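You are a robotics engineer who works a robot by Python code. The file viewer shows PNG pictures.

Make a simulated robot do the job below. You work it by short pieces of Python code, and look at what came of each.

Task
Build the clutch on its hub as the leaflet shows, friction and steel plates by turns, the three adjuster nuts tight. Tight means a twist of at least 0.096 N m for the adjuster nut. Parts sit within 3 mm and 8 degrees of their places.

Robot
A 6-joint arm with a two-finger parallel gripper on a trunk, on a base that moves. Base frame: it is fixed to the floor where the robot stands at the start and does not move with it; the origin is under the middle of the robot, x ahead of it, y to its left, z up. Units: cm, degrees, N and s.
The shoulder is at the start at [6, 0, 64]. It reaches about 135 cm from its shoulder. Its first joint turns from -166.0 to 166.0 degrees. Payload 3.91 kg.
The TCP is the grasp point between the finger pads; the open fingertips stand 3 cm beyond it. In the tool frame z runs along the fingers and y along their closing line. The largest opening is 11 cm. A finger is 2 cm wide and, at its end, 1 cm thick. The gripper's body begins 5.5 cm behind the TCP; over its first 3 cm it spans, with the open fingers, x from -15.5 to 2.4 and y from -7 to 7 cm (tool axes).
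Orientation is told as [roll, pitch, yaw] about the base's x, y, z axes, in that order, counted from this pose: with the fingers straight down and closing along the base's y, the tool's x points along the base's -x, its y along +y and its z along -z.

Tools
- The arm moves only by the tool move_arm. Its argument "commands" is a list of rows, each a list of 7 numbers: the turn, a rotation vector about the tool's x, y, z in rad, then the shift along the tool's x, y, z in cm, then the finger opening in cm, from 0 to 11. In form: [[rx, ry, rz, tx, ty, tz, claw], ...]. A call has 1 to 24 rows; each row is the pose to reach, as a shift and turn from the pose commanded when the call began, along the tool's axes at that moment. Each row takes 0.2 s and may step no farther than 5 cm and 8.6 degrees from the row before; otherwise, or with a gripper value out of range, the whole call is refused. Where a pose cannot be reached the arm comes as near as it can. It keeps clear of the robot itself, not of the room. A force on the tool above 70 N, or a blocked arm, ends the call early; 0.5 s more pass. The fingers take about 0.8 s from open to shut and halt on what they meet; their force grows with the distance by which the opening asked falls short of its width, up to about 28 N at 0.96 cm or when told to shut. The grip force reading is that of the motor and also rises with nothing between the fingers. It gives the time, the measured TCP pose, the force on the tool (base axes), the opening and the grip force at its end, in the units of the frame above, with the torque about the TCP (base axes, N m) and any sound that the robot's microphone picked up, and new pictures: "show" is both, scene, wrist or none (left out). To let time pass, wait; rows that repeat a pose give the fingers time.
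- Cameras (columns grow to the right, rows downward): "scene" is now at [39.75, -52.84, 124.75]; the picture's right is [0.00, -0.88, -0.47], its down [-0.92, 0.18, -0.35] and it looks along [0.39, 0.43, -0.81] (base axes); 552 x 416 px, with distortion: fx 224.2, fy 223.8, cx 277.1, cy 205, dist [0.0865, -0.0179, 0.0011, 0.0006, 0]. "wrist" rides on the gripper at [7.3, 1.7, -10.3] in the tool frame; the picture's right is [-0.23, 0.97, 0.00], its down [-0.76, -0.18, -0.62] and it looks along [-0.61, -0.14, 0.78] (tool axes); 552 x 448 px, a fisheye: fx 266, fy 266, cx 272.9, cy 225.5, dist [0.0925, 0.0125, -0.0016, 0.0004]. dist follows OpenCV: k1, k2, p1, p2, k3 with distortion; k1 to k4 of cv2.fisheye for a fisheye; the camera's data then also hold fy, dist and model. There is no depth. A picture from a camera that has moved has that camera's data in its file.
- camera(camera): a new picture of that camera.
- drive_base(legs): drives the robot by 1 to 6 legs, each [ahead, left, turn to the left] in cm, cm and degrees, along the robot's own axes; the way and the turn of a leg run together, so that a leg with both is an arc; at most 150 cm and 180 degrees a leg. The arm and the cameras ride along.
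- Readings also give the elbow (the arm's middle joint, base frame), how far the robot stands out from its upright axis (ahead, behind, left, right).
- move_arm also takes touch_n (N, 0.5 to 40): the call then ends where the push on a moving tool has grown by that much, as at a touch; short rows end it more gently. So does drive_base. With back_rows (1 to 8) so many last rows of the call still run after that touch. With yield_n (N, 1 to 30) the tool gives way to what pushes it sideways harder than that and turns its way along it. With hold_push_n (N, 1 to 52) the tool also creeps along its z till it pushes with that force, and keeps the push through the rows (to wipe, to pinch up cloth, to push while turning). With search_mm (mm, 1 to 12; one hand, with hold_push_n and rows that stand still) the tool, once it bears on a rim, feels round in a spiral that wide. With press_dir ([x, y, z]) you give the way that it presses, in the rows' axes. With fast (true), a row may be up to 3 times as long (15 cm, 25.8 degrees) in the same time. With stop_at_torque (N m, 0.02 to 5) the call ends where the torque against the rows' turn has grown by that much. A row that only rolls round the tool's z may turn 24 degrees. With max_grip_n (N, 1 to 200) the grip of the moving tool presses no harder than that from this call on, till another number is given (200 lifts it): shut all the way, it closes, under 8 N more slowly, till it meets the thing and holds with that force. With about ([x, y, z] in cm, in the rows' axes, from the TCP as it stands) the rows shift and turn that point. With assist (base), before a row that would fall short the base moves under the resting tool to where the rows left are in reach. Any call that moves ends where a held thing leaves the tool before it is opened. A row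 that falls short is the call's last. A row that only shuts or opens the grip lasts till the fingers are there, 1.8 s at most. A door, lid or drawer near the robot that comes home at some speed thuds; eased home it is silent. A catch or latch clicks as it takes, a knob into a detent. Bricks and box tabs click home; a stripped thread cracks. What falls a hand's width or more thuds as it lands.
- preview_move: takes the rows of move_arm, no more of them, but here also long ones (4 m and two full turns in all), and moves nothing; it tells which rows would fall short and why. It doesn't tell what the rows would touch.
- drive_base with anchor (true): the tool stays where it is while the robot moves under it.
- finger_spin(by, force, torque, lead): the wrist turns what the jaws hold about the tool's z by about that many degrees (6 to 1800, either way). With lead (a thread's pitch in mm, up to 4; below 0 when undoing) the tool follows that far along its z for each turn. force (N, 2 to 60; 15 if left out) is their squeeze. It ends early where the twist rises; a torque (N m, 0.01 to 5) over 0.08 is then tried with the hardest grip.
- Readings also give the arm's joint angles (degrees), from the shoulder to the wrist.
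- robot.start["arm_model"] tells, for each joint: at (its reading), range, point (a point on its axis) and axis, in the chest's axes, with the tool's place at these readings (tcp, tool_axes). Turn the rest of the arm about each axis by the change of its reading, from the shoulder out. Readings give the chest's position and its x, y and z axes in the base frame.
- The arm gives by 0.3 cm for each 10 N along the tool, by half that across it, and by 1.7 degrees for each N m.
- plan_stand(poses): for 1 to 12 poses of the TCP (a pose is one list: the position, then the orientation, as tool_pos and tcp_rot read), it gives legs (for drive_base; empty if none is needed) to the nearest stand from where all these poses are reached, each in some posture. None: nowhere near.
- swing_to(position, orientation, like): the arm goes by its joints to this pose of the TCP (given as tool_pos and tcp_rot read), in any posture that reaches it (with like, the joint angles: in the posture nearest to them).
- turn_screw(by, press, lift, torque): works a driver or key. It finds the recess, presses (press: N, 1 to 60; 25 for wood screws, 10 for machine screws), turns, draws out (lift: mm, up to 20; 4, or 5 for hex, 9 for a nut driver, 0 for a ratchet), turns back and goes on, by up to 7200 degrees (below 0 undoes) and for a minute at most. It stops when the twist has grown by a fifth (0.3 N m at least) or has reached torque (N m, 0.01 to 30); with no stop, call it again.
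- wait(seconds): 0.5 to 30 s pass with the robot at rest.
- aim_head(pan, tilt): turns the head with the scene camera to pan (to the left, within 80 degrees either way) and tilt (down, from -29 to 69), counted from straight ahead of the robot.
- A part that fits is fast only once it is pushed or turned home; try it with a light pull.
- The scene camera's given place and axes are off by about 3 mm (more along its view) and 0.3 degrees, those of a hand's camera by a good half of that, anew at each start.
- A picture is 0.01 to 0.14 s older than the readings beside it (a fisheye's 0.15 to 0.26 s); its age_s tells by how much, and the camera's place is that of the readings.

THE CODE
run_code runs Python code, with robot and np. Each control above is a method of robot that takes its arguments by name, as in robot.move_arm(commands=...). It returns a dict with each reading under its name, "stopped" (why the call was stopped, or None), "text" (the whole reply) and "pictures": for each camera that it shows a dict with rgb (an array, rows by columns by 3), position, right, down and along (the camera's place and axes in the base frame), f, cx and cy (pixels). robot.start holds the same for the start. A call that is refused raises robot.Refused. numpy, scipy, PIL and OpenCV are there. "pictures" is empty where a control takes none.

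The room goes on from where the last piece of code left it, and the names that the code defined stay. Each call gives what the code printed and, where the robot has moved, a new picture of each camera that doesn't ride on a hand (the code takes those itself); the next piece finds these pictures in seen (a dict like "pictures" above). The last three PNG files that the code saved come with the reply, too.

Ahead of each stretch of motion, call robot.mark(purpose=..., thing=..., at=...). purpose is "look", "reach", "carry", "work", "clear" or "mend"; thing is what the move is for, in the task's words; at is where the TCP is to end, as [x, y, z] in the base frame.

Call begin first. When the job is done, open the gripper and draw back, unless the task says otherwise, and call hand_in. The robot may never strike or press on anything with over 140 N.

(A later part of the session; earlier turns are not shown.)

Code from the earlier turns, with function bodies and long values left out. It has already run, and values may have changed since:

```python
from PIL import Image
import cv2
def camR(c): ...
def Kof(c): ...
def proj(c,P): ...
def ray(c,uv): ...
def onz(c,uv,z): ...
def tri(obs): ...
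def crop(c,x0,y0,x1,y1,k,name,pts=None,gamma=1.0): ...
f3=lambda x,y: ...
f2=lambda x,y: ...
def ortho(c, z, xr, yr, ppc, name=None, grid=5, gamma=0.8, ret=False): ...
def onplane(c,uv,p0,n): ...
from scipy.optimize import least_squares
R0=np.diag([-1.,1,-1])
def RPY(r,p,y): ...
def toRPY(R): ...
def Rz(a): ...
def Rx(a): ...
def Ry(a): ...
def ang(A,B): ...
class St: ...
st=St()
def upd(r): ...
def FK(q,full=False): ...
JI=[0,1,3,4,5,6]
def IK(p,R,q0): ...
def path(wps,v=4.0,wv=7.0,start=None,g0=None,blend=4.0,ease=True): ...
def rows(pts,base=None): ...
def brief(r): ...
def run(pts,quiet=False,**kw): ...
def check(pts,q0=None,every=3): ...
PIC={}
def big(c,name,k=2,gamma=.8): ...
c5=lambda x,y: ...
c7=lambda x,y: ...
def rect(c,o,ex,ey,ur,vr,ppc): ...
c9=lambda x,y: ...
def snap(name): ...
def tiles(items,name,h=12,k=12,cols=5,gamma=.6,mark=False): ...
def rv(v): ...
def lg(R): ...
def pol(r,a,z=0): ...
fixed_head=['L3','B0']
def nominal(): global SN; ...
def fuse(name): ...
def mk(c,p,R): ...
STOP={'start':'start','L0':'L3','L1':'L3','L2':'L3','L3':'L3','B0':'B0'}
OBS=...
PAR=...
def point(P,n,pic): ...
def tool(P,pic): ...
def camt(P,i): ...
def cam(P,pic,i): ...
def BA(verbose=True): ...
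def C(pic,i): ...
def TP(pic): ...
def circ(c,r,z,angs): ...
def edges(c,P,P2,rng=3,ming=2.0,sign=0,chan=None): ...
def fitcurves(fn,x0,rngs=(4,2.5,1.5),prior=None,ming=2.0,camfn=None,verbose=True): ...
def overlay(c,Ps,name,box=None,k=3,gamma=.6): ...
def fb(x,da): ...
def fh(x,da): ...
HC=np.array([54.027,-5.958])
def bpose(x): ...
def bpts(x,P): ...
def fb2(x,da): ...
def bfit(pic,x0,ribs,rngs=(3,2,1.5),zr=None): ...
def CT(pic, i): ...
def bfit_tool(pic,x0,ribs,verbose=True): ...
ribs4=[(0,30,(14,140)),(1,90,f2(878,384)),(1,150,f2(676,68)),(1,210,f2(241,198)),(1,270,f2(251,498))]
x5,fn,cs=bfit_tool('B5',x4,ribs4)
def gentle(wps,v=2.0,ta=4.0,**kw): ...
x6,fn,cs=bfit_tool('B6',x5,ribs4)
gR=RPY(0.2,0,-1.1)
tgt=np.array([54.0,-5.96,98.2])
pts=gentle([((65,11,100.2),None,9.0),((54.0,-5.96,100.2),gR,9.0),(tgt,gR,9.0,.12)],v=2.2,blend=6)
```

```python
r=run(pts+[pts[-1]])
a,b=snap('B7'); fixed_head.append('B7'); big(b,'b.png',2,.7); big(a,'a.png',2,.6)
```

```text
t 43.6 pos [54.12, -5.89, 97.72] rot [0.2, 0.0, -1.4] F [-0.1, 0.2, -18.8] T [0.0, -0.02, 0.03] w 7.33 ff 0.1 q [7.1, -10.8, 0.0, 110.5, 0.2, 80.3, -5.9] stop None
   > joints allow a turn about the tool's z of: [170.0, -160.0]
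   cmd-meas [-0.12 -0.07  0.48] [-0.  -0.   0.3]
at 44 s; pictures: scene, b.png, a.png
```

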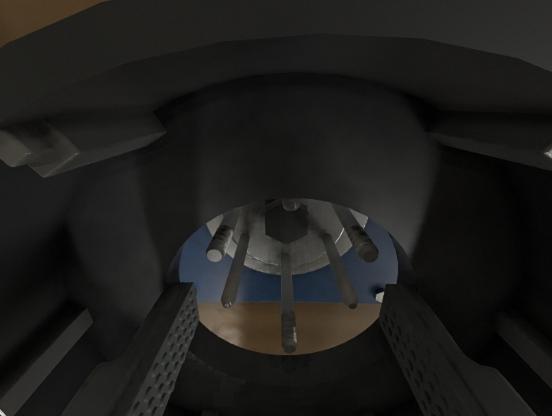

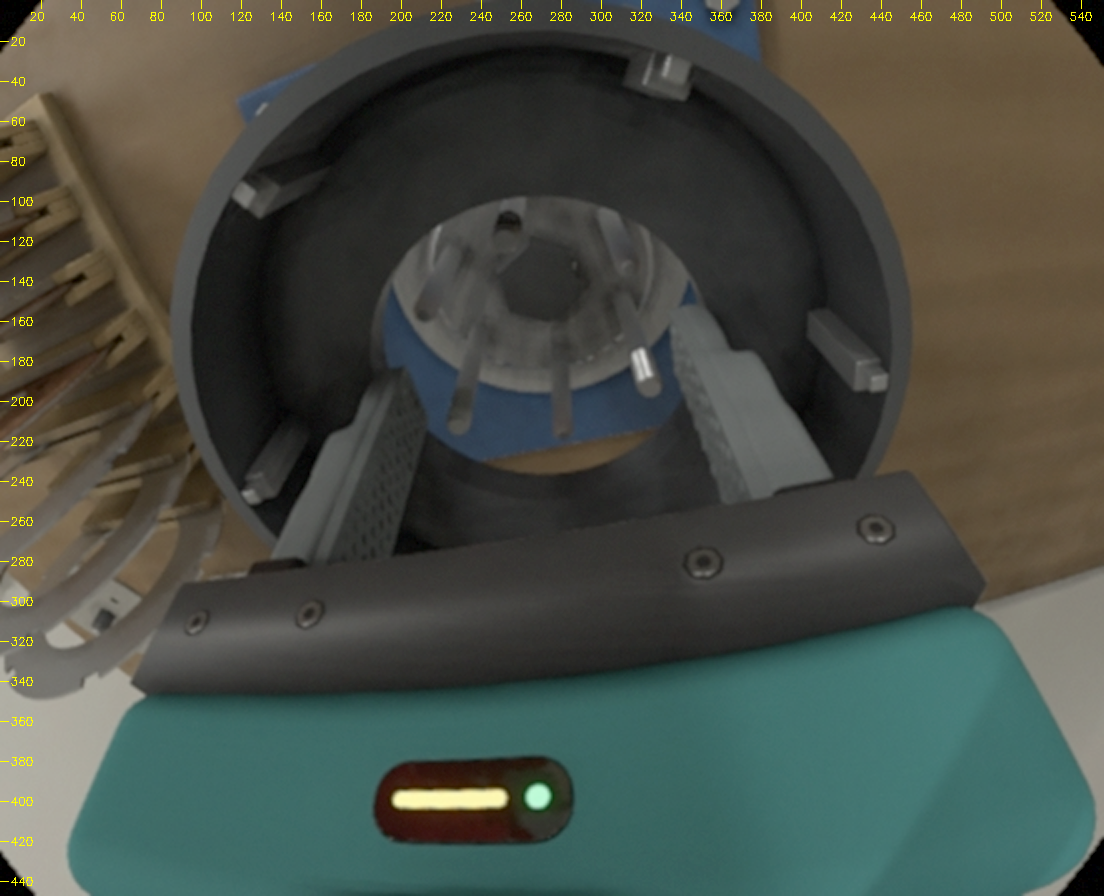

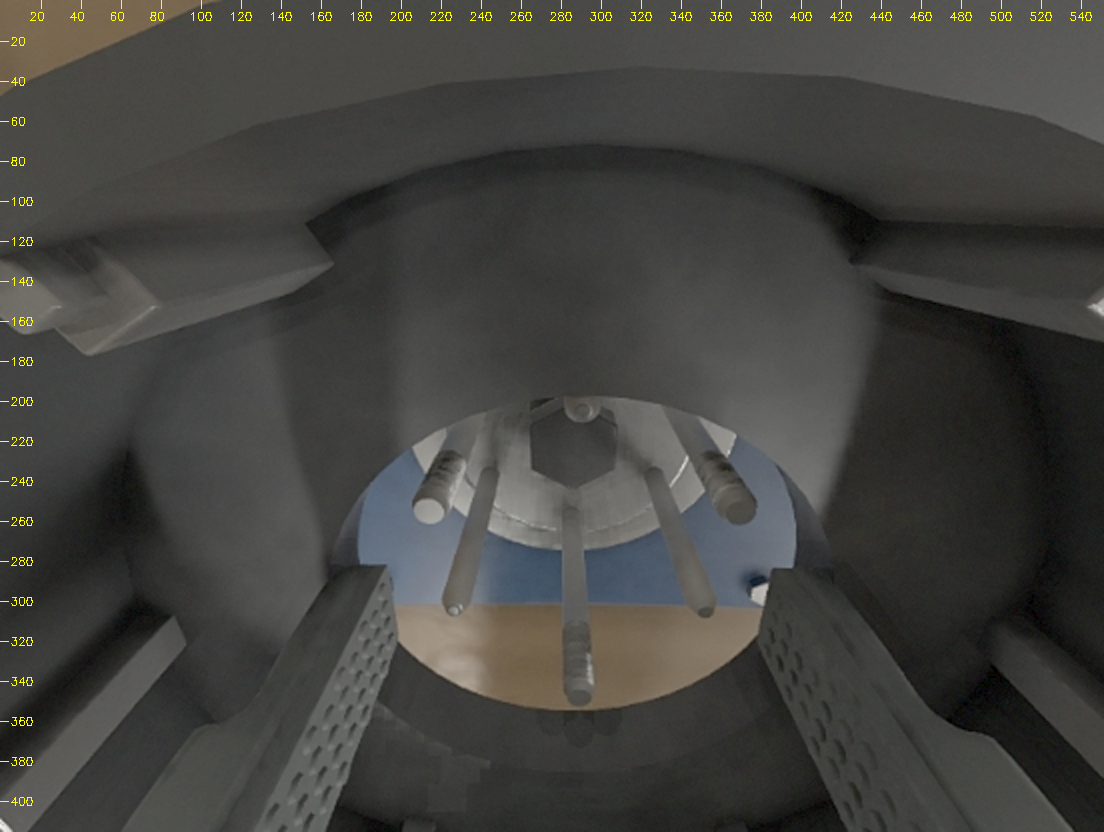

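```python
def hubpt(n): return point(PAR,n,'L3')
def toolfit(pic,obs,wp=.15,wr=.25):
    """tool pose from known hub points; obs: (cam,name or xyz,uv)"""
    p0,R_=fuse(pic); cs=[CT(pic,0),CT(pic,1)]
    def f(x,det=False):
        p=p0+x[:3]; R=rv(x[3:])@R_
        e=[proj(cs[i],R.T@((hubpt(n) if isinstance(n,str) else n)-p))[0]-uv for i,n,uv in obs]
        return np.array(e) if det else np.r_[np.concatenate(e)/.6,x[:3]/wp,x[3:]/wr]
    x=least_squares(f,np.zeros(6),loss='soft_l1').x; print('shift',x,'res',f(x,True).round(1).tolist())
    return p0+x[:3],rv(x[3:])@R_
ob7=[(0,'t60',f2(429,510)),(0,'t300',f2(739,511)),(0,'t180',f2(580,696)),(0,'s120',f2(455,609)),(0,'s240',f2(706,611)),(0,'s0',f2(582,409)),(1,'t60',f2(649,386)),(1,'t300',f2(458,424)),(1,'t180',f2(508,233)),(1,'s0',f2(563,432)),(1,'s240',f2(426,312)),(1,'s120',f2(627,268))]
p7,R7=toolfit('B7',ob7); print(p7,toRPY(R7))
x7,fn,cs=bfit_tool('B7',x6,[(0,30,(13,142)),(1,90,f2(878,382)),(1,150,f2(674,65)),(1,210,f2(242,195)),(1,270,f2(251,497))]); print(x7)
bp,bR=bpose(x7); bp=p7+R7@R0@bp; bR=R7@R0@bR; print('basket bottom centre',bp,'rot',lg(bR))
```

```text
shift [-0.     0.06  -0.256  0.005 -0.016  0.019] res [[-0.3, -0.4], [-0.1, -0.4], [-0.6, -0.6], [-1.0, 0.2], [-0.6, 0.1], [-0.1, 0.9], [-0.1, -0.4], [-1.7, 0.1], [-3.3, 1.9], [-0.9, 0.8], [-3.1, 0.3], [0.1, -1.8]]
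[54.062 -5.826 97.652] [ 0.206  0.075 -1.224]
n/mad [(63, 69, 0.2), (67, 69, 0.13), (59, 71, 0.34), (65, 71, 0.27), (10, 32, 0.67)]
[-0.007  0.028 -3.914  0.043 -1.227  0.347]
basket bottom centre [54.051 -5.783 93.739] rot [ 0.237 -1.155 -0.88 ]
at 44 s; pictures: none, as the robot has not moved
```

```python
dR=Ry(1.2)@Rx(-.2); gR=dR@st.cmd[1]
d=np.r_[HC-(p7+dR@(bp-p7))[:2],0]; print(d)
p0=st.cmd[0]+d
robot.mark(purpose='carry',thing='basket',at=[54.05,-6.05,90.0])
r=run(gentle([((p0[0],p0[1],92.2),gR,9.0)],v=2.0,ta=3))
r=run([((np.array([p0[0],p0[1],z])),gR,9.0) for z in (91.8,91.4,91.1,90.8,90.6,90.5)],touch_n=7)
a,b=snap('B8'); fixed_head.append('B8'); big(b,'b.png',2,.7)
```

```text
[ 0.058 -0.161  0.   ]
t 45.5 pos [54.16, -6.12, 91.71] rot [0.3, 1.2, -1.4] F [0.3, 0.1, -17.6] T [-0.03, -0.06, 0.03] w 7.33 ff 0.1 q [7.4, -9.5, 0.0, 115.7, 0.1, 74.8, -6.1] stop None
   > joints allow a turn about the tool's z of: [170.0, -160.0]
   cmd-meas [-0.102 -0.001  0.49 ] [-0.323  0.003  0.307]
t 47.2 pos [54.1, -6.24, 90.14] rot [0.3, 1.0, -1.3] F [0.4, 1.3, -17.4] T [0.05, -0.08, -0.06] w 7.33 ff 0.0 q [7.4, -9.2, 0.0, 117.2, 0.2, 72.9, -6.2] stop stopped in row 6: the force on the tool changed by as much as was asked; the commanded pose now lies on the row's line, as far along as the tool got
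   > joints allow a turn about the tool's z of: [170.0, -160.0]
   > stopped in row 6: the force on the tool changed by as much as was asked; the commanded pose now lies on the row's line, as far along as the tool got
at 47 s; pictures: scene, b.png
```

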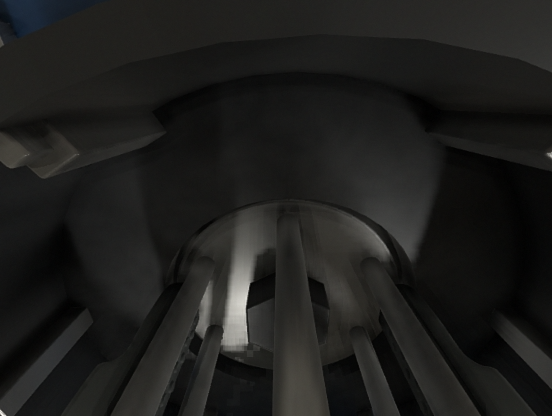

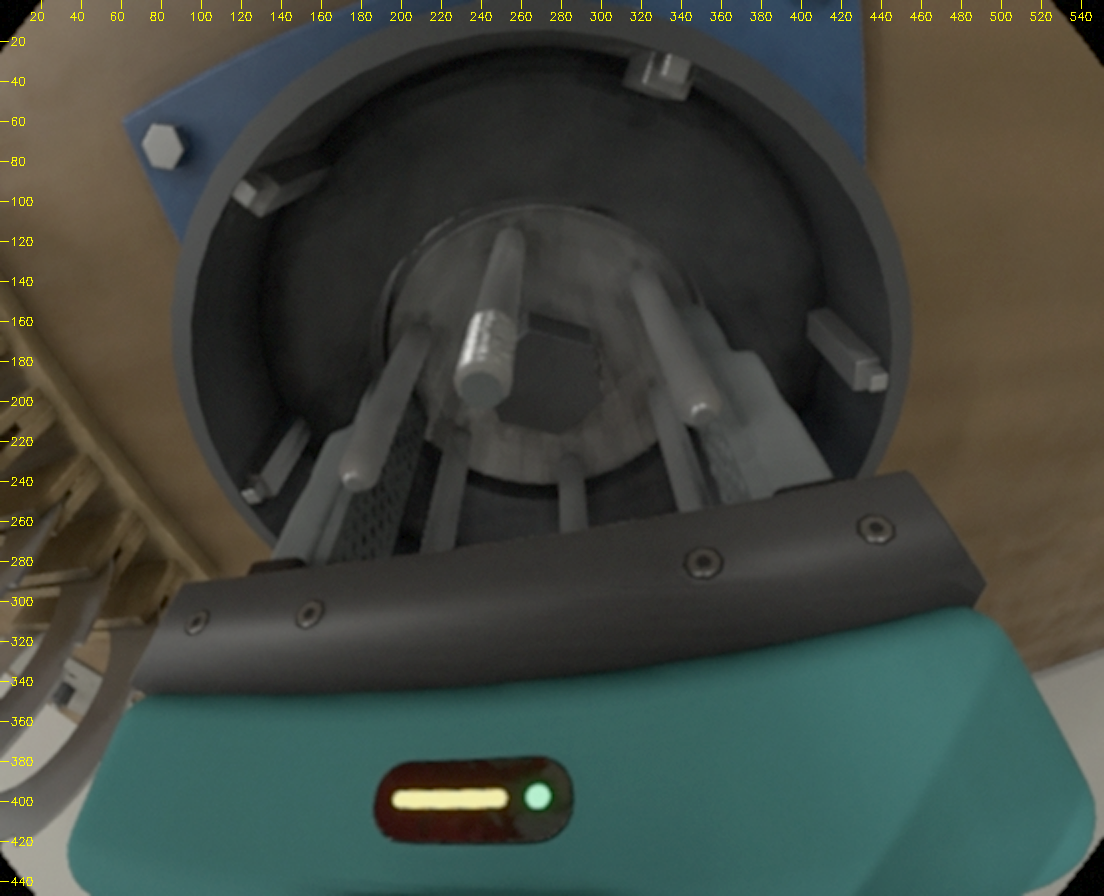

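```python
st.cmd=(np.array([p0[0],p0[1],90.65]),gR); st.g=9.0; pc=st.cmd[0].copy()
robot.mark(purpose='clear',thing='basket',at=[54,-6,99.5])
r=run([(pc,gR,7.8),(pc,gR,7.45),(pc,gR,6.6)])
r=run(path([((54.03,-6.05,99.5),RPY(0,0,-1.1),6.6)],v=3))
a,b=snap('B9'); fixed_head.append('B9'); big(b,'b.png',2,.7); big(a,'a.png',2,.6)
```

```text
t 53.8 pos [54.0, -6.06, 90.38] rot [0.1, 1.2, -1.2] F [-0.1, -0.5, 0.2] T [-0.01, 0.02, 0.0] w 6.61 ff 0.0 q [7.2, -9.2, 0.0, 116.8, 0.0, 73.4, -6.0] stop None
   > mean force: [2.01, 3.31, -13.43]
   > joints allow a turn about the tool's z of: [170.0, -160.0]
   cmd-meas [ 0.058 -0.061  0.27 ] [-0.123 -0.002  0.102]
t 55.3 pos [54.06, -5.74, 99.21] rot [0.0, 0.1, -1.3] F [-0.3, -0.1, -0.9] T [0.01, -0.04, 0.01] w 6.61 ff 0.0 q [7.0, -10.9, 0.0, 109.1, 0.1, 81.8, -5.8] stop None
   > joints allow a turn about the tool's z of: [170.0, -160.0]
   cmd-meas [-0.03 -0.31  0.29] [-0.002 -0.1    0.2  ]
at 55 s; pictures: scene, b.png, a.png
```

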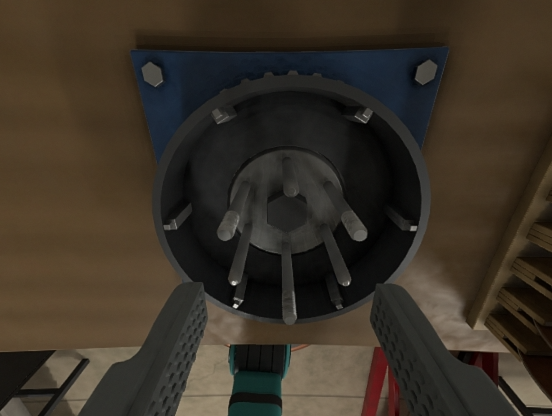

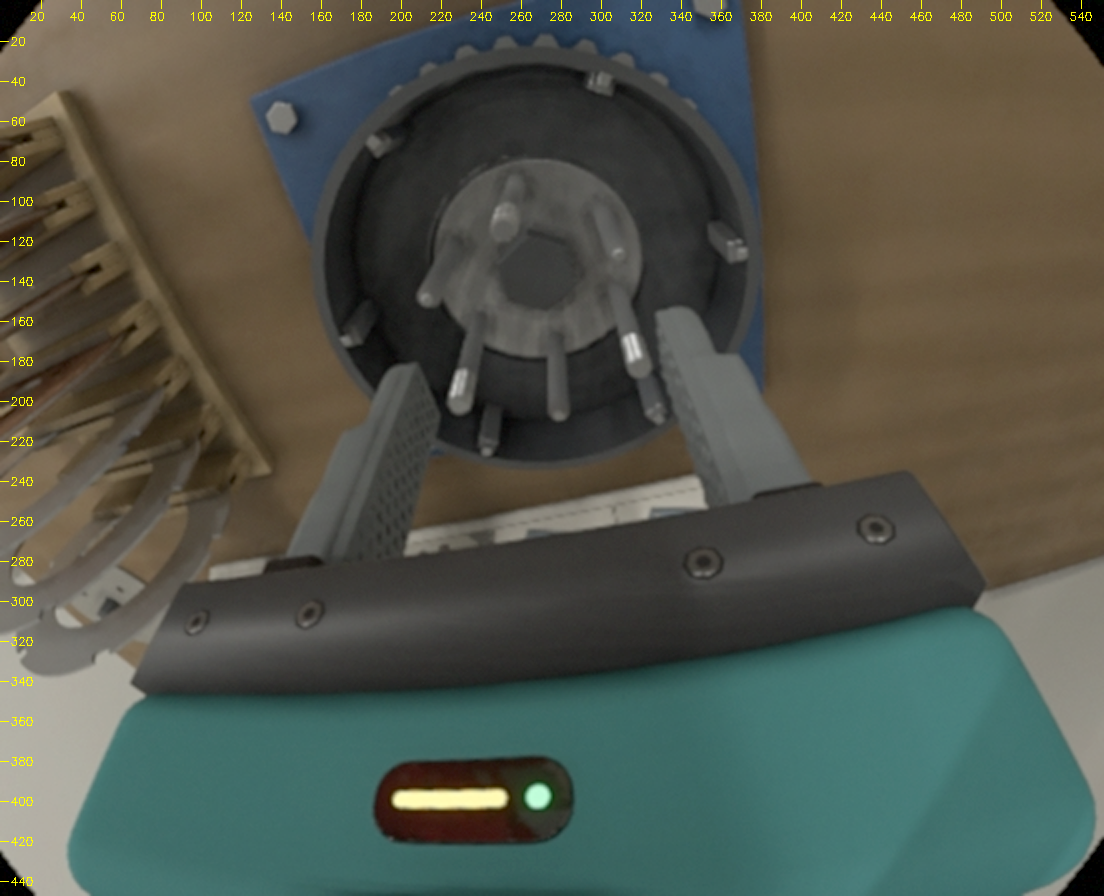

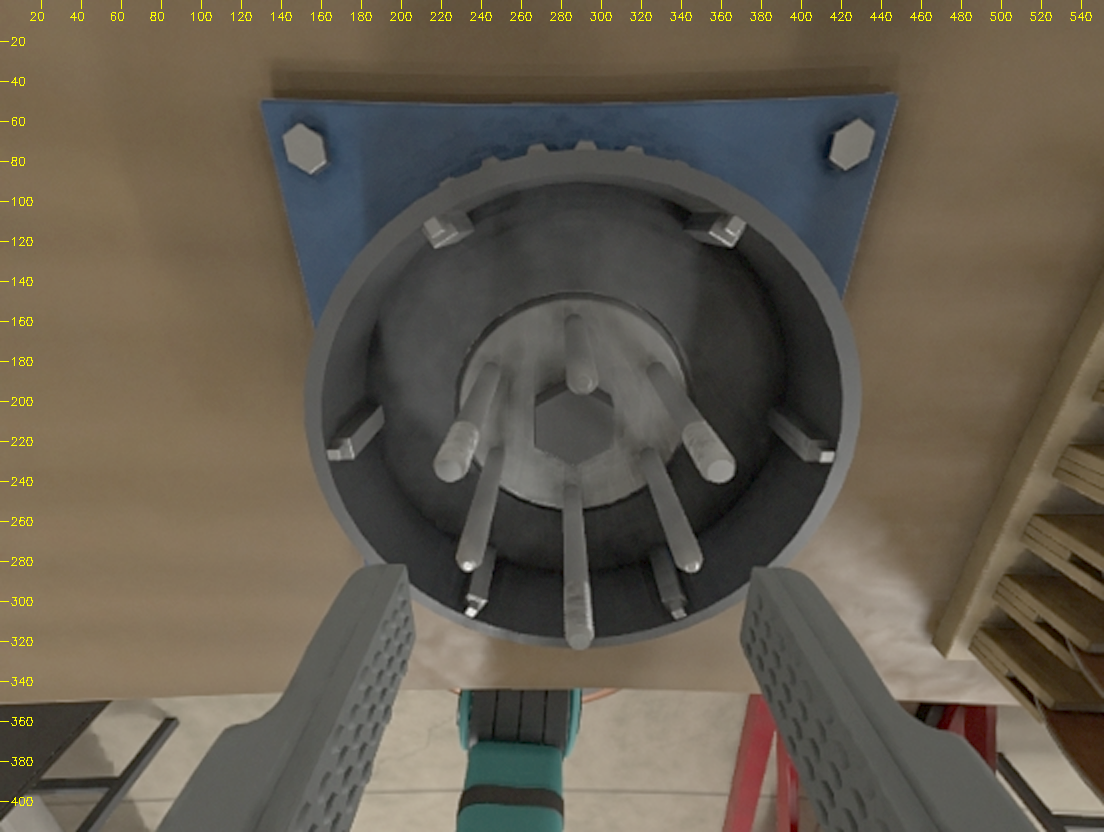

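```python
S9,W9=PIC['B9']
o9=[(0,'t60',f2(449,469)),(0,'t300',f2(720,470)),(0,'t180',f2(580,640)),(0,'s120',f2(468,566)),(0,'s240',f2(693,567)),(0,'s0',f2(583,383)),(0,'bFL',f2(304,147)),(0,'bFR',f2(852,144)),
(0,'hr30',f2(432,230)),(0,'hr330',f2(735,227)),(0,'hr90',f2(334,454)),(0,'hr270',f2(827,456)),(0,'hr150',f2(471,611)),(0,'hr210',f2(680,614)),
(1,'t60',f2(639,366)),(1,'t300',f2(458,404)),(1,'t180',f2(504,228)),(1,'s0',f2(559,415)),(1,'s240',f2(425,298)),(1,'s120',f2(618,253)),(1,'bNR',f2(281,118)),
(1,'hr90',f2(741,253)),(1,'hr150',f2(602,80)),(1,'hr210',f2(374,143)),(1,'hr270',f2(347,339)),(1,'hr330',f2(487,450)),(1,'hr30',f2(657,416))]
tiles([(PIC['B9'][i],uv) for i,n,uv in o9],'a.png',h=11,k=11,cols=6)
crop(S9,190,170,390,335,7,'b.png',gamma=.6)
```

```text
at 55 s; pictures: a.png, b.png
```

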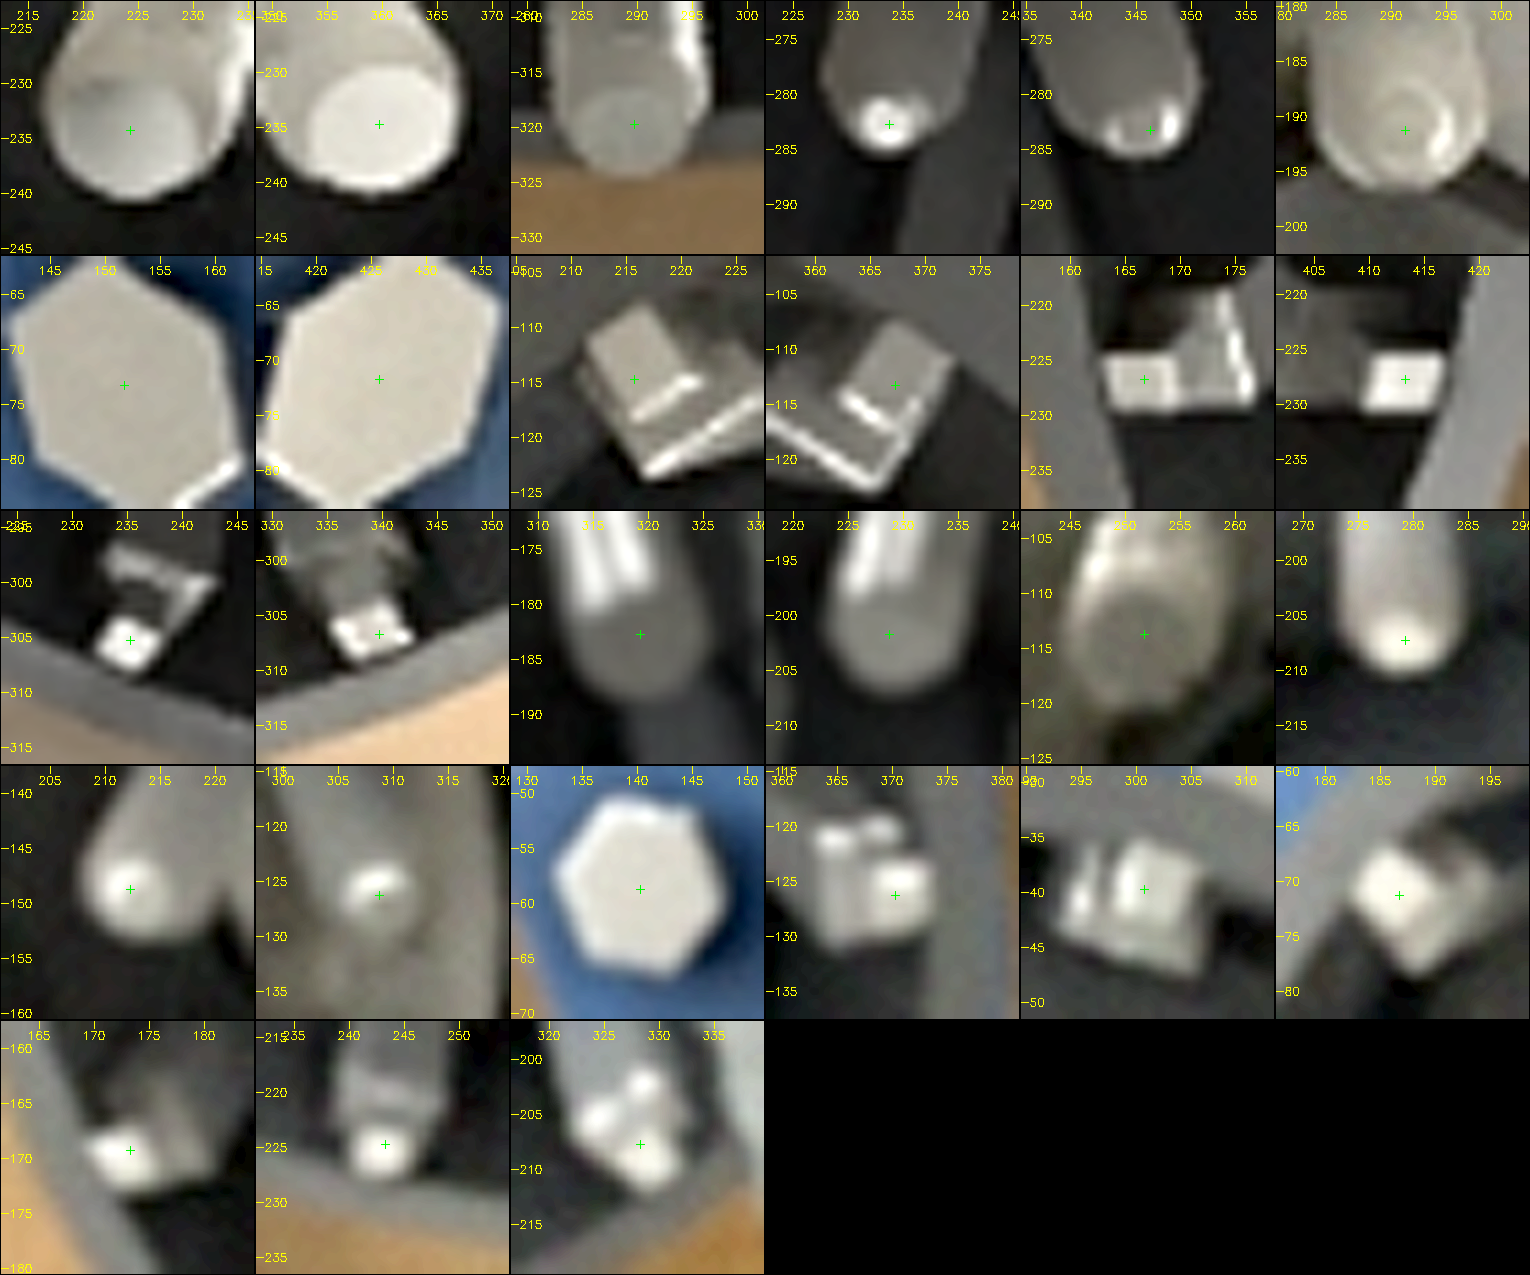

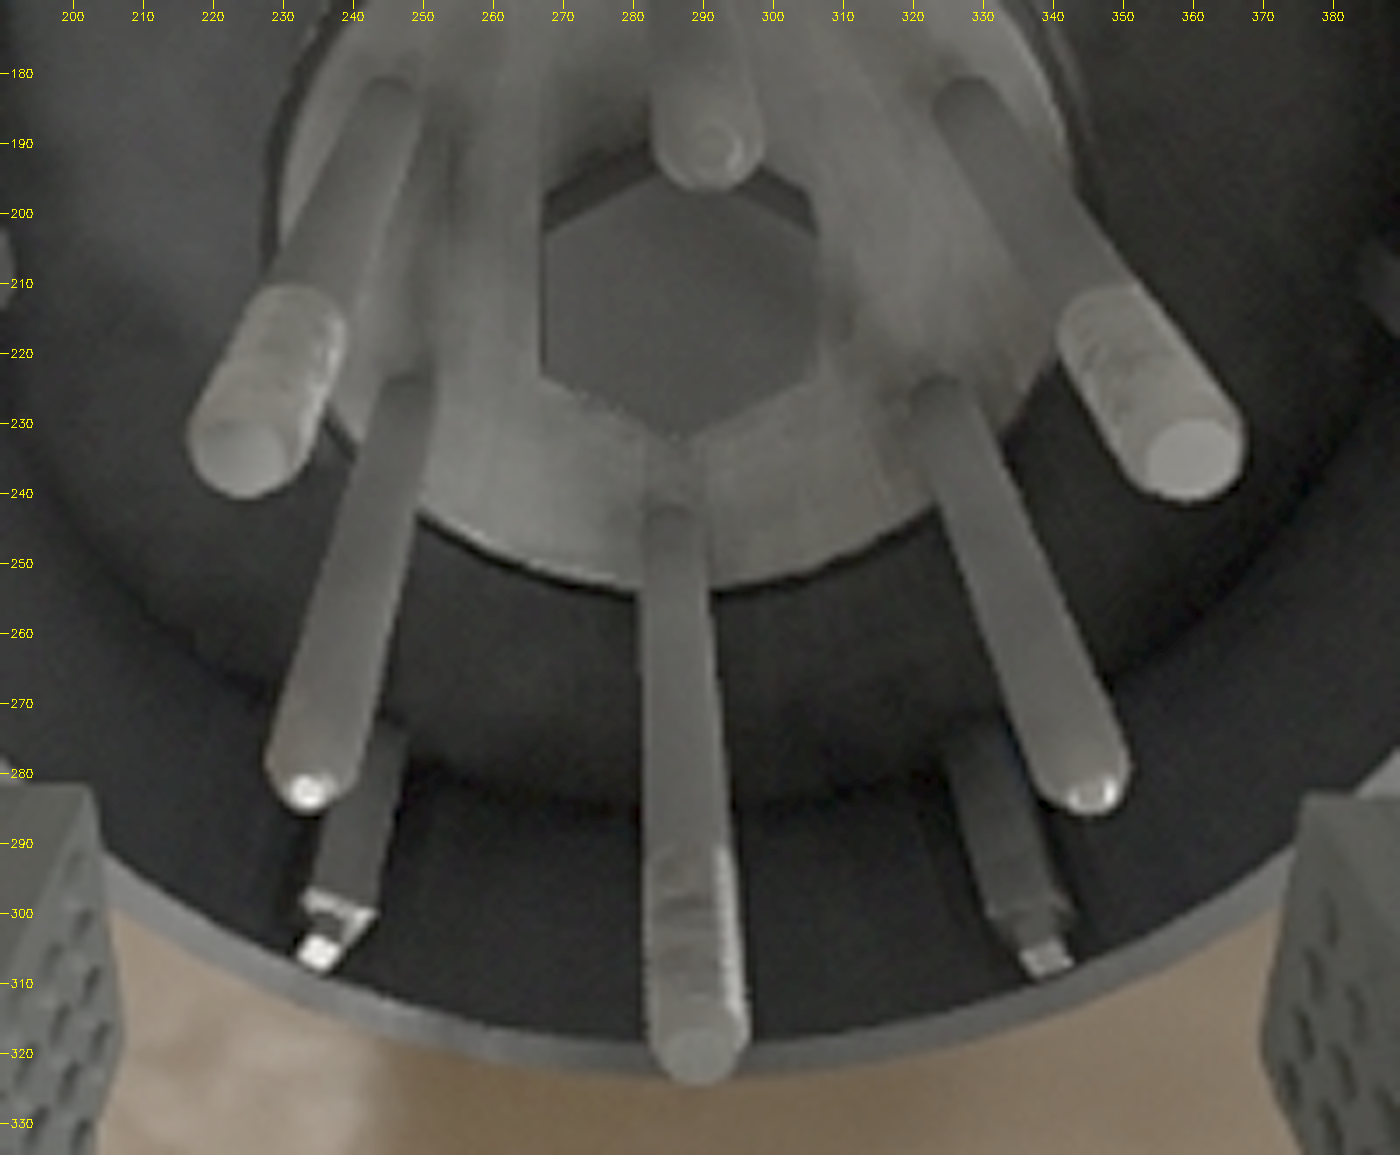

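```python
o9=[(0,'t60',(224.4,235)),(0,'t300',(360.2,235.3)),(0,'t180',(289.5,320.4)),(0,'s120',(233.8,282.8)),(0,'s240',(345.6,283)),(0,'s0',(291.5,190.6)),(0,'bFL',(151.8,73.3)),(0,'bFR',(425.8,72)),
(0,'hr30',(216.5,113.2)),(0,'hr330',(367.4,112.6)),(0,'hr90',(166.4,227)),(0,'hr270',(413.2,227.9)),(0,'hr150',(235,305.6)),(0,'hr210',(339,306.6)),
(1,'t60',(319.8,184)),(1,'t300',(228.8,203)),(1,'t180',(251,114.6)),(1,'s0',(278.9,207.7)),(1,'s240',(212.2,148.5)),(1,'s120',(309,126.3)),(1,'bNR',(140.3,58.5)),
(1,'hr90',(370.6,126.2)),(1,'hr150',(301.6,39.3)),(1,'hr210',(186,70.6)),(1,'hr270',(172.6,169.6)),(1,'hr330',(243,225.3)),(1,'hr30',(329,209))]
OBS+=[('B9',i,n,uv,.4) for i,n,uv in o9]; STOP['B9']='B9'
PAR['hb']=np.array([54.03,-5.96,-.9,7.88,90.15])
_point=point
def point(P,n,pic):
    if n[:2]=='hr': b=P['hb']; return np.r_[b[:2],0]+pol(b[3],b[2]+int(n[2:]),b[4])
    return _point(P,n,pic)
nominal(); BA()
x9,fn,cs=bfit('B9',[54,-6,85.5,0,0,-1],[(i,int(n[2:]),uv) for i,n,uv in o9 if n[:2]=='hr']); print(x9)
```

```text
cost 57.78641987930209 349
hub [54.062 -6.046 -0.936  3.616 94.159 93.255  9.059 85.448]  +- [0.045 0.045 0.1   0.011 0.097 0.098 0.025 0.112]
bask [79.646 16.248  0.371  7.883 88.697]  +- [0.06  0.061 0.133 0.024 0.092]
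ret [64.842 40.691 -0.851  3.579 86.218]  +- [0.07  0.091 0.234 0.018 0.099]
fing [0.948 0.08  2.998]  +- [0.018 0.016 0.072]
ds [-0.429  0.099 -0.299 -0.304 -0.113 -0.182]  +- [0.02  0.039 0.068 0.084 0.072 0.077]
dw [ 0.184 -0.028  0.142 -0.058  0.022 -0.055]  +- [0.027 0.054 0.066 0.101 0.076 0.073]
T_B0 [ 0.013 -0.035  0.007 -0.005  0.024  0.014]  +- 
T_L3 [ 0.008 -0.03   0.067 -0.05   0.034 -0.014]  +- 
T_start [ 0.016  0.011  0.029  0.055 -0.023 -0.02 ]  +- 
H_start [-0.013  0.018  0.083 -0.043  0.036  0.023]  +- 
H_L0 [-0.02   0.055  0.045 -0.003  0.007 -0.056]  +- 
H_L1 [-0.034 -0.009  0.018  0.018 -0.037  0.016]  +- 
H_L2 [-0.041  0.006  0.047 -0.02   0.009 -0.023]  +- 
p_nut3 [ 52.318 -52.531  85.735]  +- 
p_nut1 [ 43.174 -47.875  85.626]  +- 
p_bdFR [ 54.129 -58.652  85.323]  +- 
p_Lbl [70.271  3.406 84.421]  +- 
p_hex [54.128 -6.079 88.179]  +- 
p_bdNL [ 40.27  -44.175  85.089]  +- 
p_nut2 [ 44.851 -54.587  85.679]  +- 
p_bdFL [ 54.595 -44.417  85.231]  +- 
p_Lbr [ 71.038 -38.659  84.603]  +- 
p_bdNR [ 40.021 -58.522  84.406]  +- 
p_cFL [64.689  4.267 84.774]  +- 
hb [54.081 -6.101 -1.084  7.916 90.22 ]  +- [0.046 0.047 0.114 0.023 0.103]
T_B9 [-0.039  0.057 -0.151 -0.021 -0.016  0.035]  +- 
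('L3', 0, 'f--') [-1.205  0.417]
('L3', 0, 'f+-') [-1.301  1.129]
('L3', 1, 'f-+') [-0.897 -2.358]
('B0', 1, 'f--') [-0.835  2.482]
n/mad [(80, 90, 0.17), (86, 90, 0.22), (56, 90, 0.38), (76, 90, 0.41), (80, 90, 0.33), (22, 90, 0.98)]
ribres [-0.275  0.392  0.004  0.51   0.082  0.088 -0.312  0.385  0.239 -0.294 -0.34  -0.309 -0.669  0.344  0.038  0.415  0.715  0.24   0.95   0.311  0.303 -0.099
  0.078  0.096]
[54.11  -6.096 85.593 -0.115 -0.271 -1.079]
at 55 s; pictures: none, as the robot has not moved
```

```python
s0,w0=C('start',0),C('start',1); s3,w3=C('L3',0),C('L3',1); s2=C('L2',0); s9,w9=C('B9',0),C('B9',1)
crop(w3,0,0,200,290,5,'a.png',gamma=.7); crop(s2,360,0,552,380,4,'b.png',gamma=.6)
print('rack corners',tri([(s2,f3(1164,246)),(w3,f2(378,326))]),tri([(s2,f3(1113,866)),(s9,f2(940,658)),(w9,f2(63,92))]))
print(onz(s0,[f3(972,928),f3(952,541),f3(760,921)],84.6))
```

```text
rack corners (array([ 62.899, -26.204,  84.958]), [array([ 0.5, -0. ]), array([ 0.3, -0.1])]) (array([ 38.677, -25.674,  84.893]), [array([-1.3, -0.3]), array([ 0.6, -0.6]), array([-1.5, -0.3])])
[[ 38.386 -39.651  84.6  ]
 [ 62.744 -40.291  84.6  ]
 [ 38.508 -25.576  84.6  ]]
at 55 s; pictures: a.png, b.png
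```

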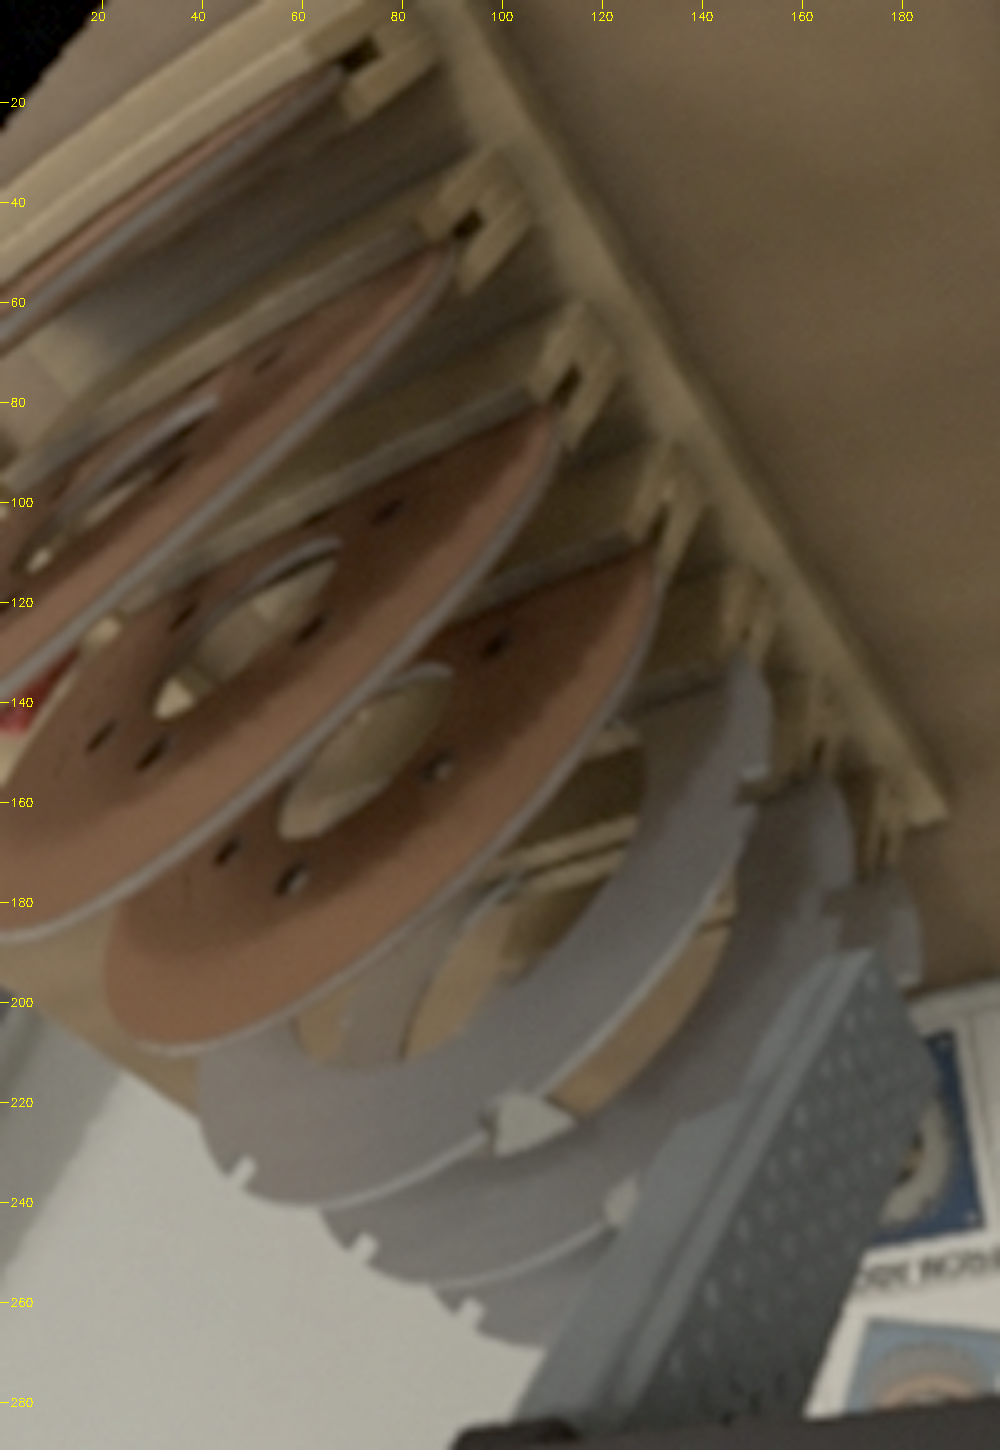

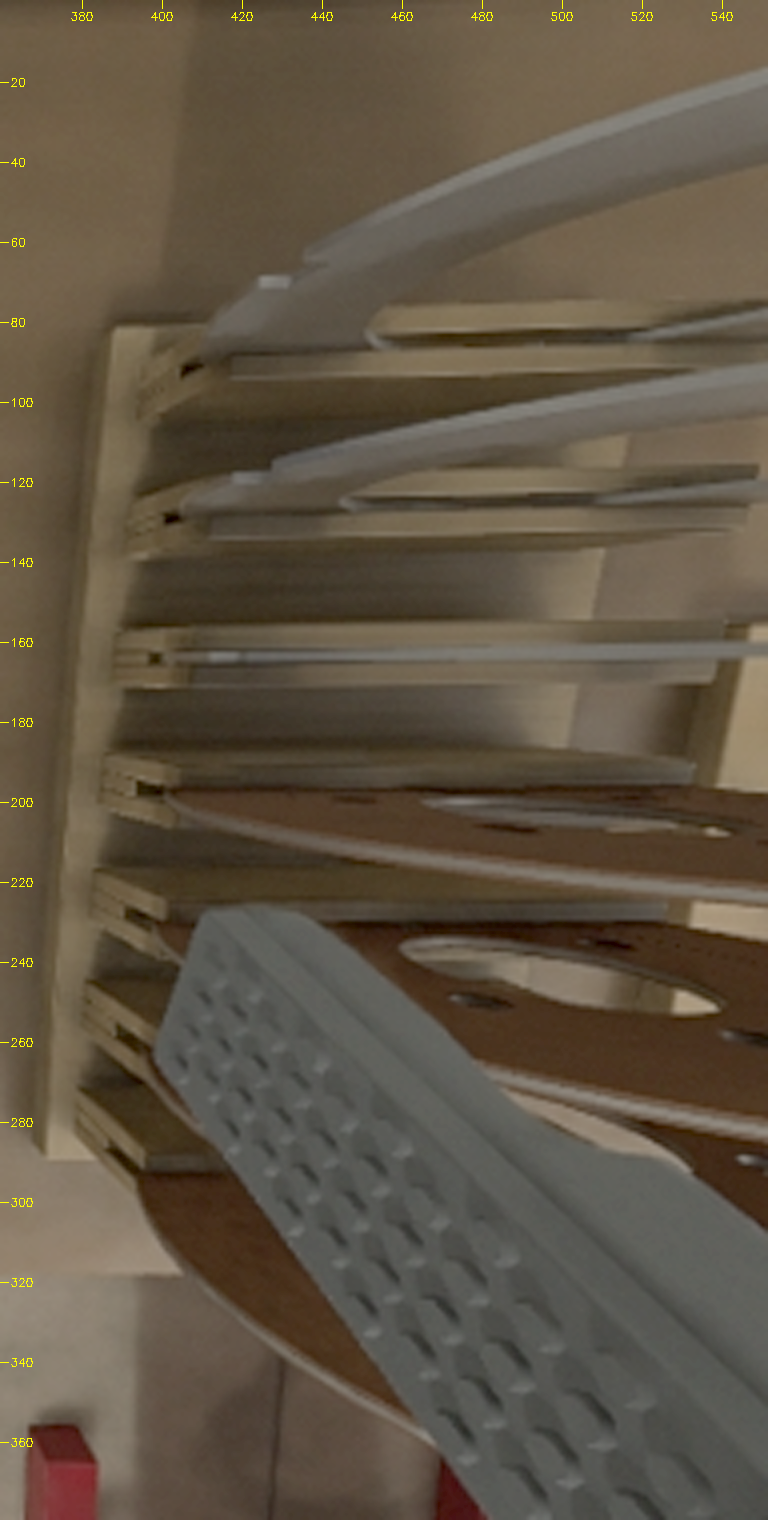

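```python
print(onz(s2,[(398,197),(397.5,164),(402,129),(407,92),(393,228),(391,258),(389,288)],88.3))
print(tri([(s2,(397.5,197)),(w3,(131.5,104))]),tri([(s2,(393,228)),(w3,(112.5,76))]),tri([(s2,(391,258)),(w3,(92.5,44))]))
RY=-1.2; rn=pol(1,RY); rt=pol(1,RY+90)
def prect(c,o,ppc=28,h=9,n=rn):
    t=np.cross([0,0,1],n); t/=np.linalg.norm(t); u=np.cross(n,t)
    a=rect(c,np.array(o,float),-t,u,(-h,h),(-h,h),ppc); a=np.ascontiguousarray((255*(a/255.)**.7).astype(np.uint8))
    for r_ in (3.6,7.4): cv2.circle(a,(h*ppc,h*ppc),int(r_*ppc),(0,255,0),1)
    cv2.drawMarker(a,(h*ppc,h*ppc),(0,255,0),cv2.MARKER_CROSS,15,1); return a
xs=40.25+3.45*np.arange(7)
Image.fromarray(np.vstack([np.hstack([prect(w0,(xs[0],-32.7,92.5)),prect(w3,(xs[3],-32.9,92.5)),prect(s0,(xs[3],-32.9,92.5))]),np.hstack([prect(w3,(xs[4],-33,92.5)),prect(s0,(xs[4],-33,92.5)),prect(s0,(xs[6],-33.1,92.5))])])).save('a.png')
```

```text
[[ 50.88  -26.507  88.3  ]
 [ 54.256 -26.167  88.3  ]
 [ 57.603 -26.276  88.3  ]
 [ 60.893 -26.376  88.3  ]
 [ 47.551 -26.236  88.3  ]
 [ 44.178 -26.23   88.3  ]
 [ 40.681 -26.194  88.3  ]]
(array([ 50.761, -26.871,  87.478]), [array([-0.6, -0.1]), array([-0.5,  0.3])]) (array([ 47.251, -26.836,  87.339]), [array([0.4, 0.1]), array([ 0.4, -0.2])]) (array([ 43.697, -26.845,  87.224]), [array([-0.1, -0. ]), array([-0.1,  0. ])])
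at 55 s; pictures: a.png
```

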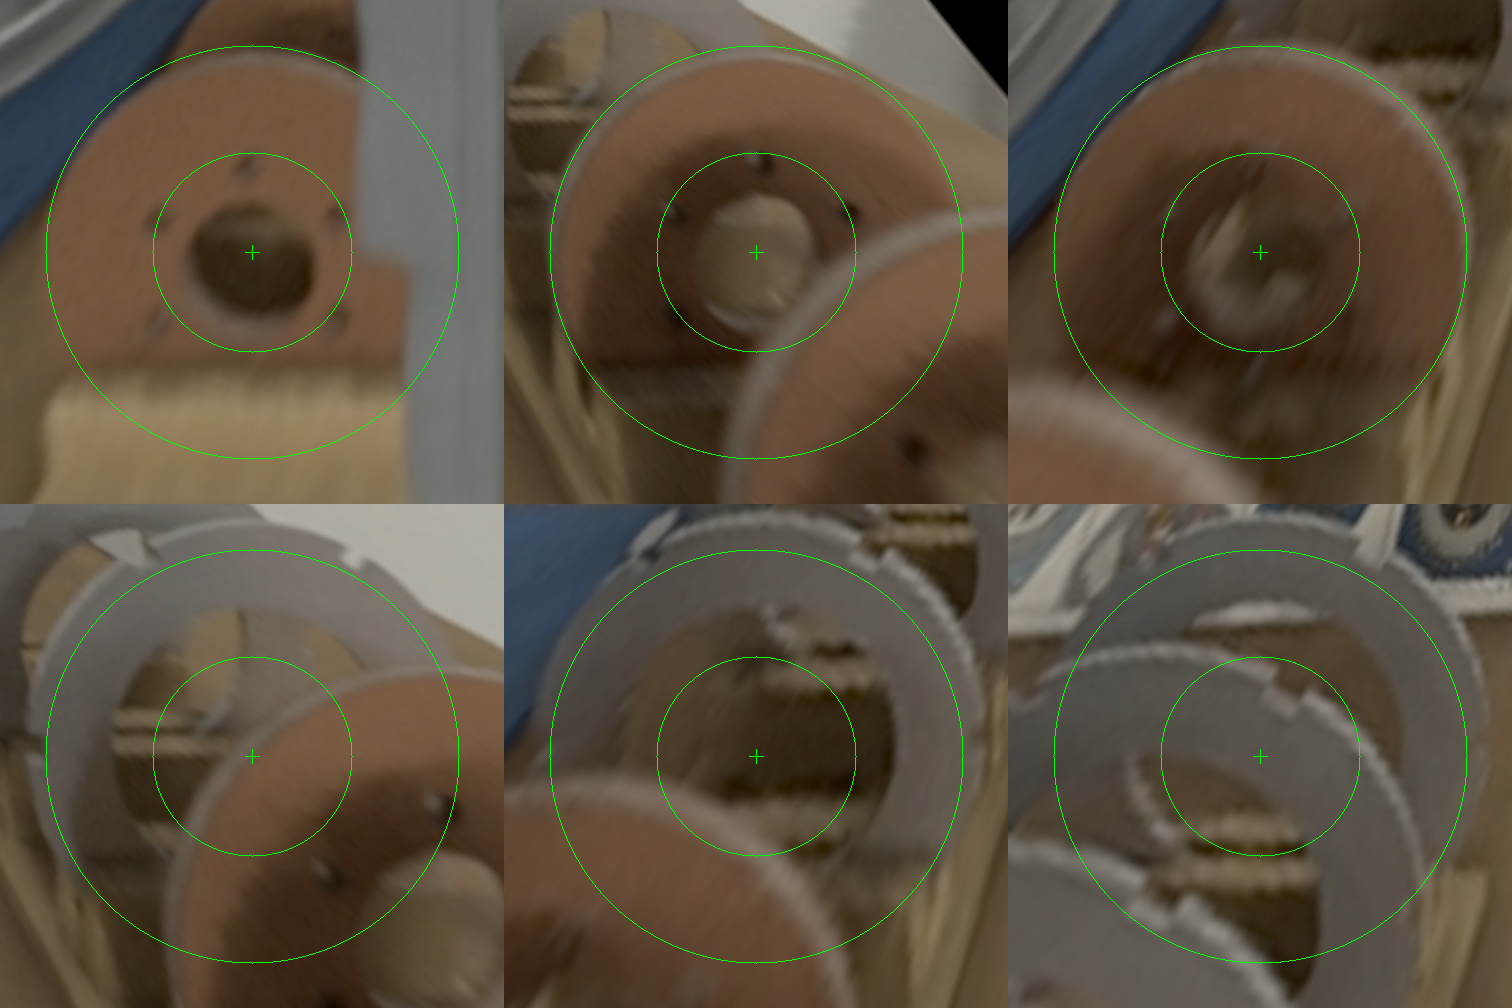

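```python
wt_=CT('B9',1)
for n,uv in [('bar front L',(182,583)),('bar front R',(910,470)),('bar back L',(132,684)),('bar back R',(987,582)),('teal R',(975,608)),('teal R2',(1094,810)),('teal L',(140,700)),('teal L2',(67,850))]:
    print(n,[onplane(wt_,f2(*uv),(x,0,0),(1,0,0))[0].round(1).tolist() for x in (1.5,2.4,3.2)])
def Rplace(az,up,tilt=0):
    """tool along azimuth az, tipped down by tilt; up=+1: tool y up"""
    z=pol(np.cos(np.radians(tilt)),az,-np.sin(np.radians(tilt))); y=up*pol(np.sin(np.radians(tilt)),az,np.cos(np.radians(tilt))); return np.c_[np.cross(y,z),y,z]
for yaw in (90,-90):
  for az in (-60,-120):
    for up in (1,-1):
        Rg=RPY(0,0,yaw-1.2); Rp=Rplace(az-1,up); pp=np.r_[HC,91.7]-pol(8,az-1)
        q=st.q.copy()
        for p,R,g in path([((43.7,-32.8,107),Rg)]): q,e=IK(p,R,q)
        q1=q.copy(); mx=np.zeros(7); m6=999
        for p,R,g in path([(pp+[0,0,10],Rp),(pp,Rp)],start=(np.array([43.7,-32.8,107]),Rg)): q,e=IK(p,R,q); mx=np.maximum(mx,np.abs(q)); m6=min(m6,abs(q[5]))
        J=FK(q,True)[2]
        print(yaw,az,up,'turn',round(ang(Rg,Rp)),q1[JI].round(),q[JI].round(),'max',mx[JI].round(),'min|q6|',round(m6),'e',round(e,2),'wr',J[5].round(),'elb',J[3].round())
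```

```text
bar front L [[1.5, -6.6, -4.8], [2.4, -5.2, -5.7], [3.2, -4.0, -6.4]]
bar front R [[1.5, 6.1, -4.9], [2.4, 5.4, -5.7], [3.2, 4.8, -6.5]]
bar back L [[1.5, -6.5, -7.0], [2.4, -5.2, -7.5], [3.2, -4.0, -8.0]]
bar back R [[1.5, 6.1, -7.0], [2.4, 5.4, -7.5], [3.2, 4.8, -7.9]]
teal R [[1.5, 5.7, -7.3], [2.4, 5.1, -7.7], [3.2, 4.6, -8.1]]
teal R2 [[1.5, 5.8, -9.8], [2.4, 5.2, -9.8], [3.2, 4.7, -9.9]]
teal L [[1.5, -6.1, -7.3], [2.4, -4.8, -7.8], [3.2, -3.7, -8.2]]
teal L2 [[1.5, -6.3, -9.8], [2.4, -5.0, -9.8], [3.2, -3.8, -9.9]]
90 -60 1 turn 139 [  41.   -9.   99.    0.   90. -130.] [ -29.  -10.  140.  -90.   90. -140.] max [ 40.  16. 140.  90.  92. 151.] min|q6| 86 e 0.0 wr [40. 19. 92.] elb [  1.  -3. 123.]
90 -60 -1 turn 104 [  41.   -9.   99.    0.   90. -130.] [-29. -10. 140. -90.  90.  40.] max [ 41.  29. 140.  90.  90. 129.] min|q6| 48 e 0.0 wr [40. 19. 92.] elb [  1.  -3. 123.]
90 -120 1 turn 105 [  41.   -9.   99.    0.   90. -130.] [ -16.   14.  113.  -57.  126. -133.] max [ 40.  14. 113.  62. 130. 141.] min|q6| 90 e 0.0 wr [69. 18. 92.] elb [ 24.   5. 120.]
90 -120 -1 turn 138 [  41.   -9.   99.    0.   90. -130.] [-16.  14. 113. -57. 126.  47.] max [ 41.  18. 116.  66. 130. 128.] min|q6| 70 e 0.0 wr [69. 18. 92.] elb [ 24.   5. 120.]
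-90 -60 1 turn 104 [41. -9. 99.  0. 90. 50.] [-29. -10. 140. -90.  90. 220.] max [ 41.  29. 140.  90.  90. 220.] min|q6| 48 e 0.0 wr [40. 19. 92.] elb [  1.  -3. 123.]
-90 -60 -1 turn 139 [41. -9. 99.  0. 90. 50.] [-29. -10. 140. -90.  90.  40.] max [ 40.  16. 140.  90.  92.  50.] min|q6| 86 e 0.0 wr [40. 19. 92.] elb [  1.  -3. 123.]
-90 -120 1 turn 138 [41. -9. 99.  0. 90. 50.] [-16.  14. 113. -57. 126. 227.] max [ 41.  18. 116.  66. 130. 227.] min|q6| 70 e 0.0 wr [69. 18. 92.] elb [ 24.   5. 120.]
-90 -120 -1 turn 105 [41. -9. 99.  0. 90. 50.] [-16.  14. 113. -57. 126.  47.] max [ 40.  14. 113.  62. 130.  57.] min|q6| 90 e 0.0 wr [69. 18. 92.] elb [ 24.   5. 120.]
at 55 s; pictures: none, as the robot has not moved
```

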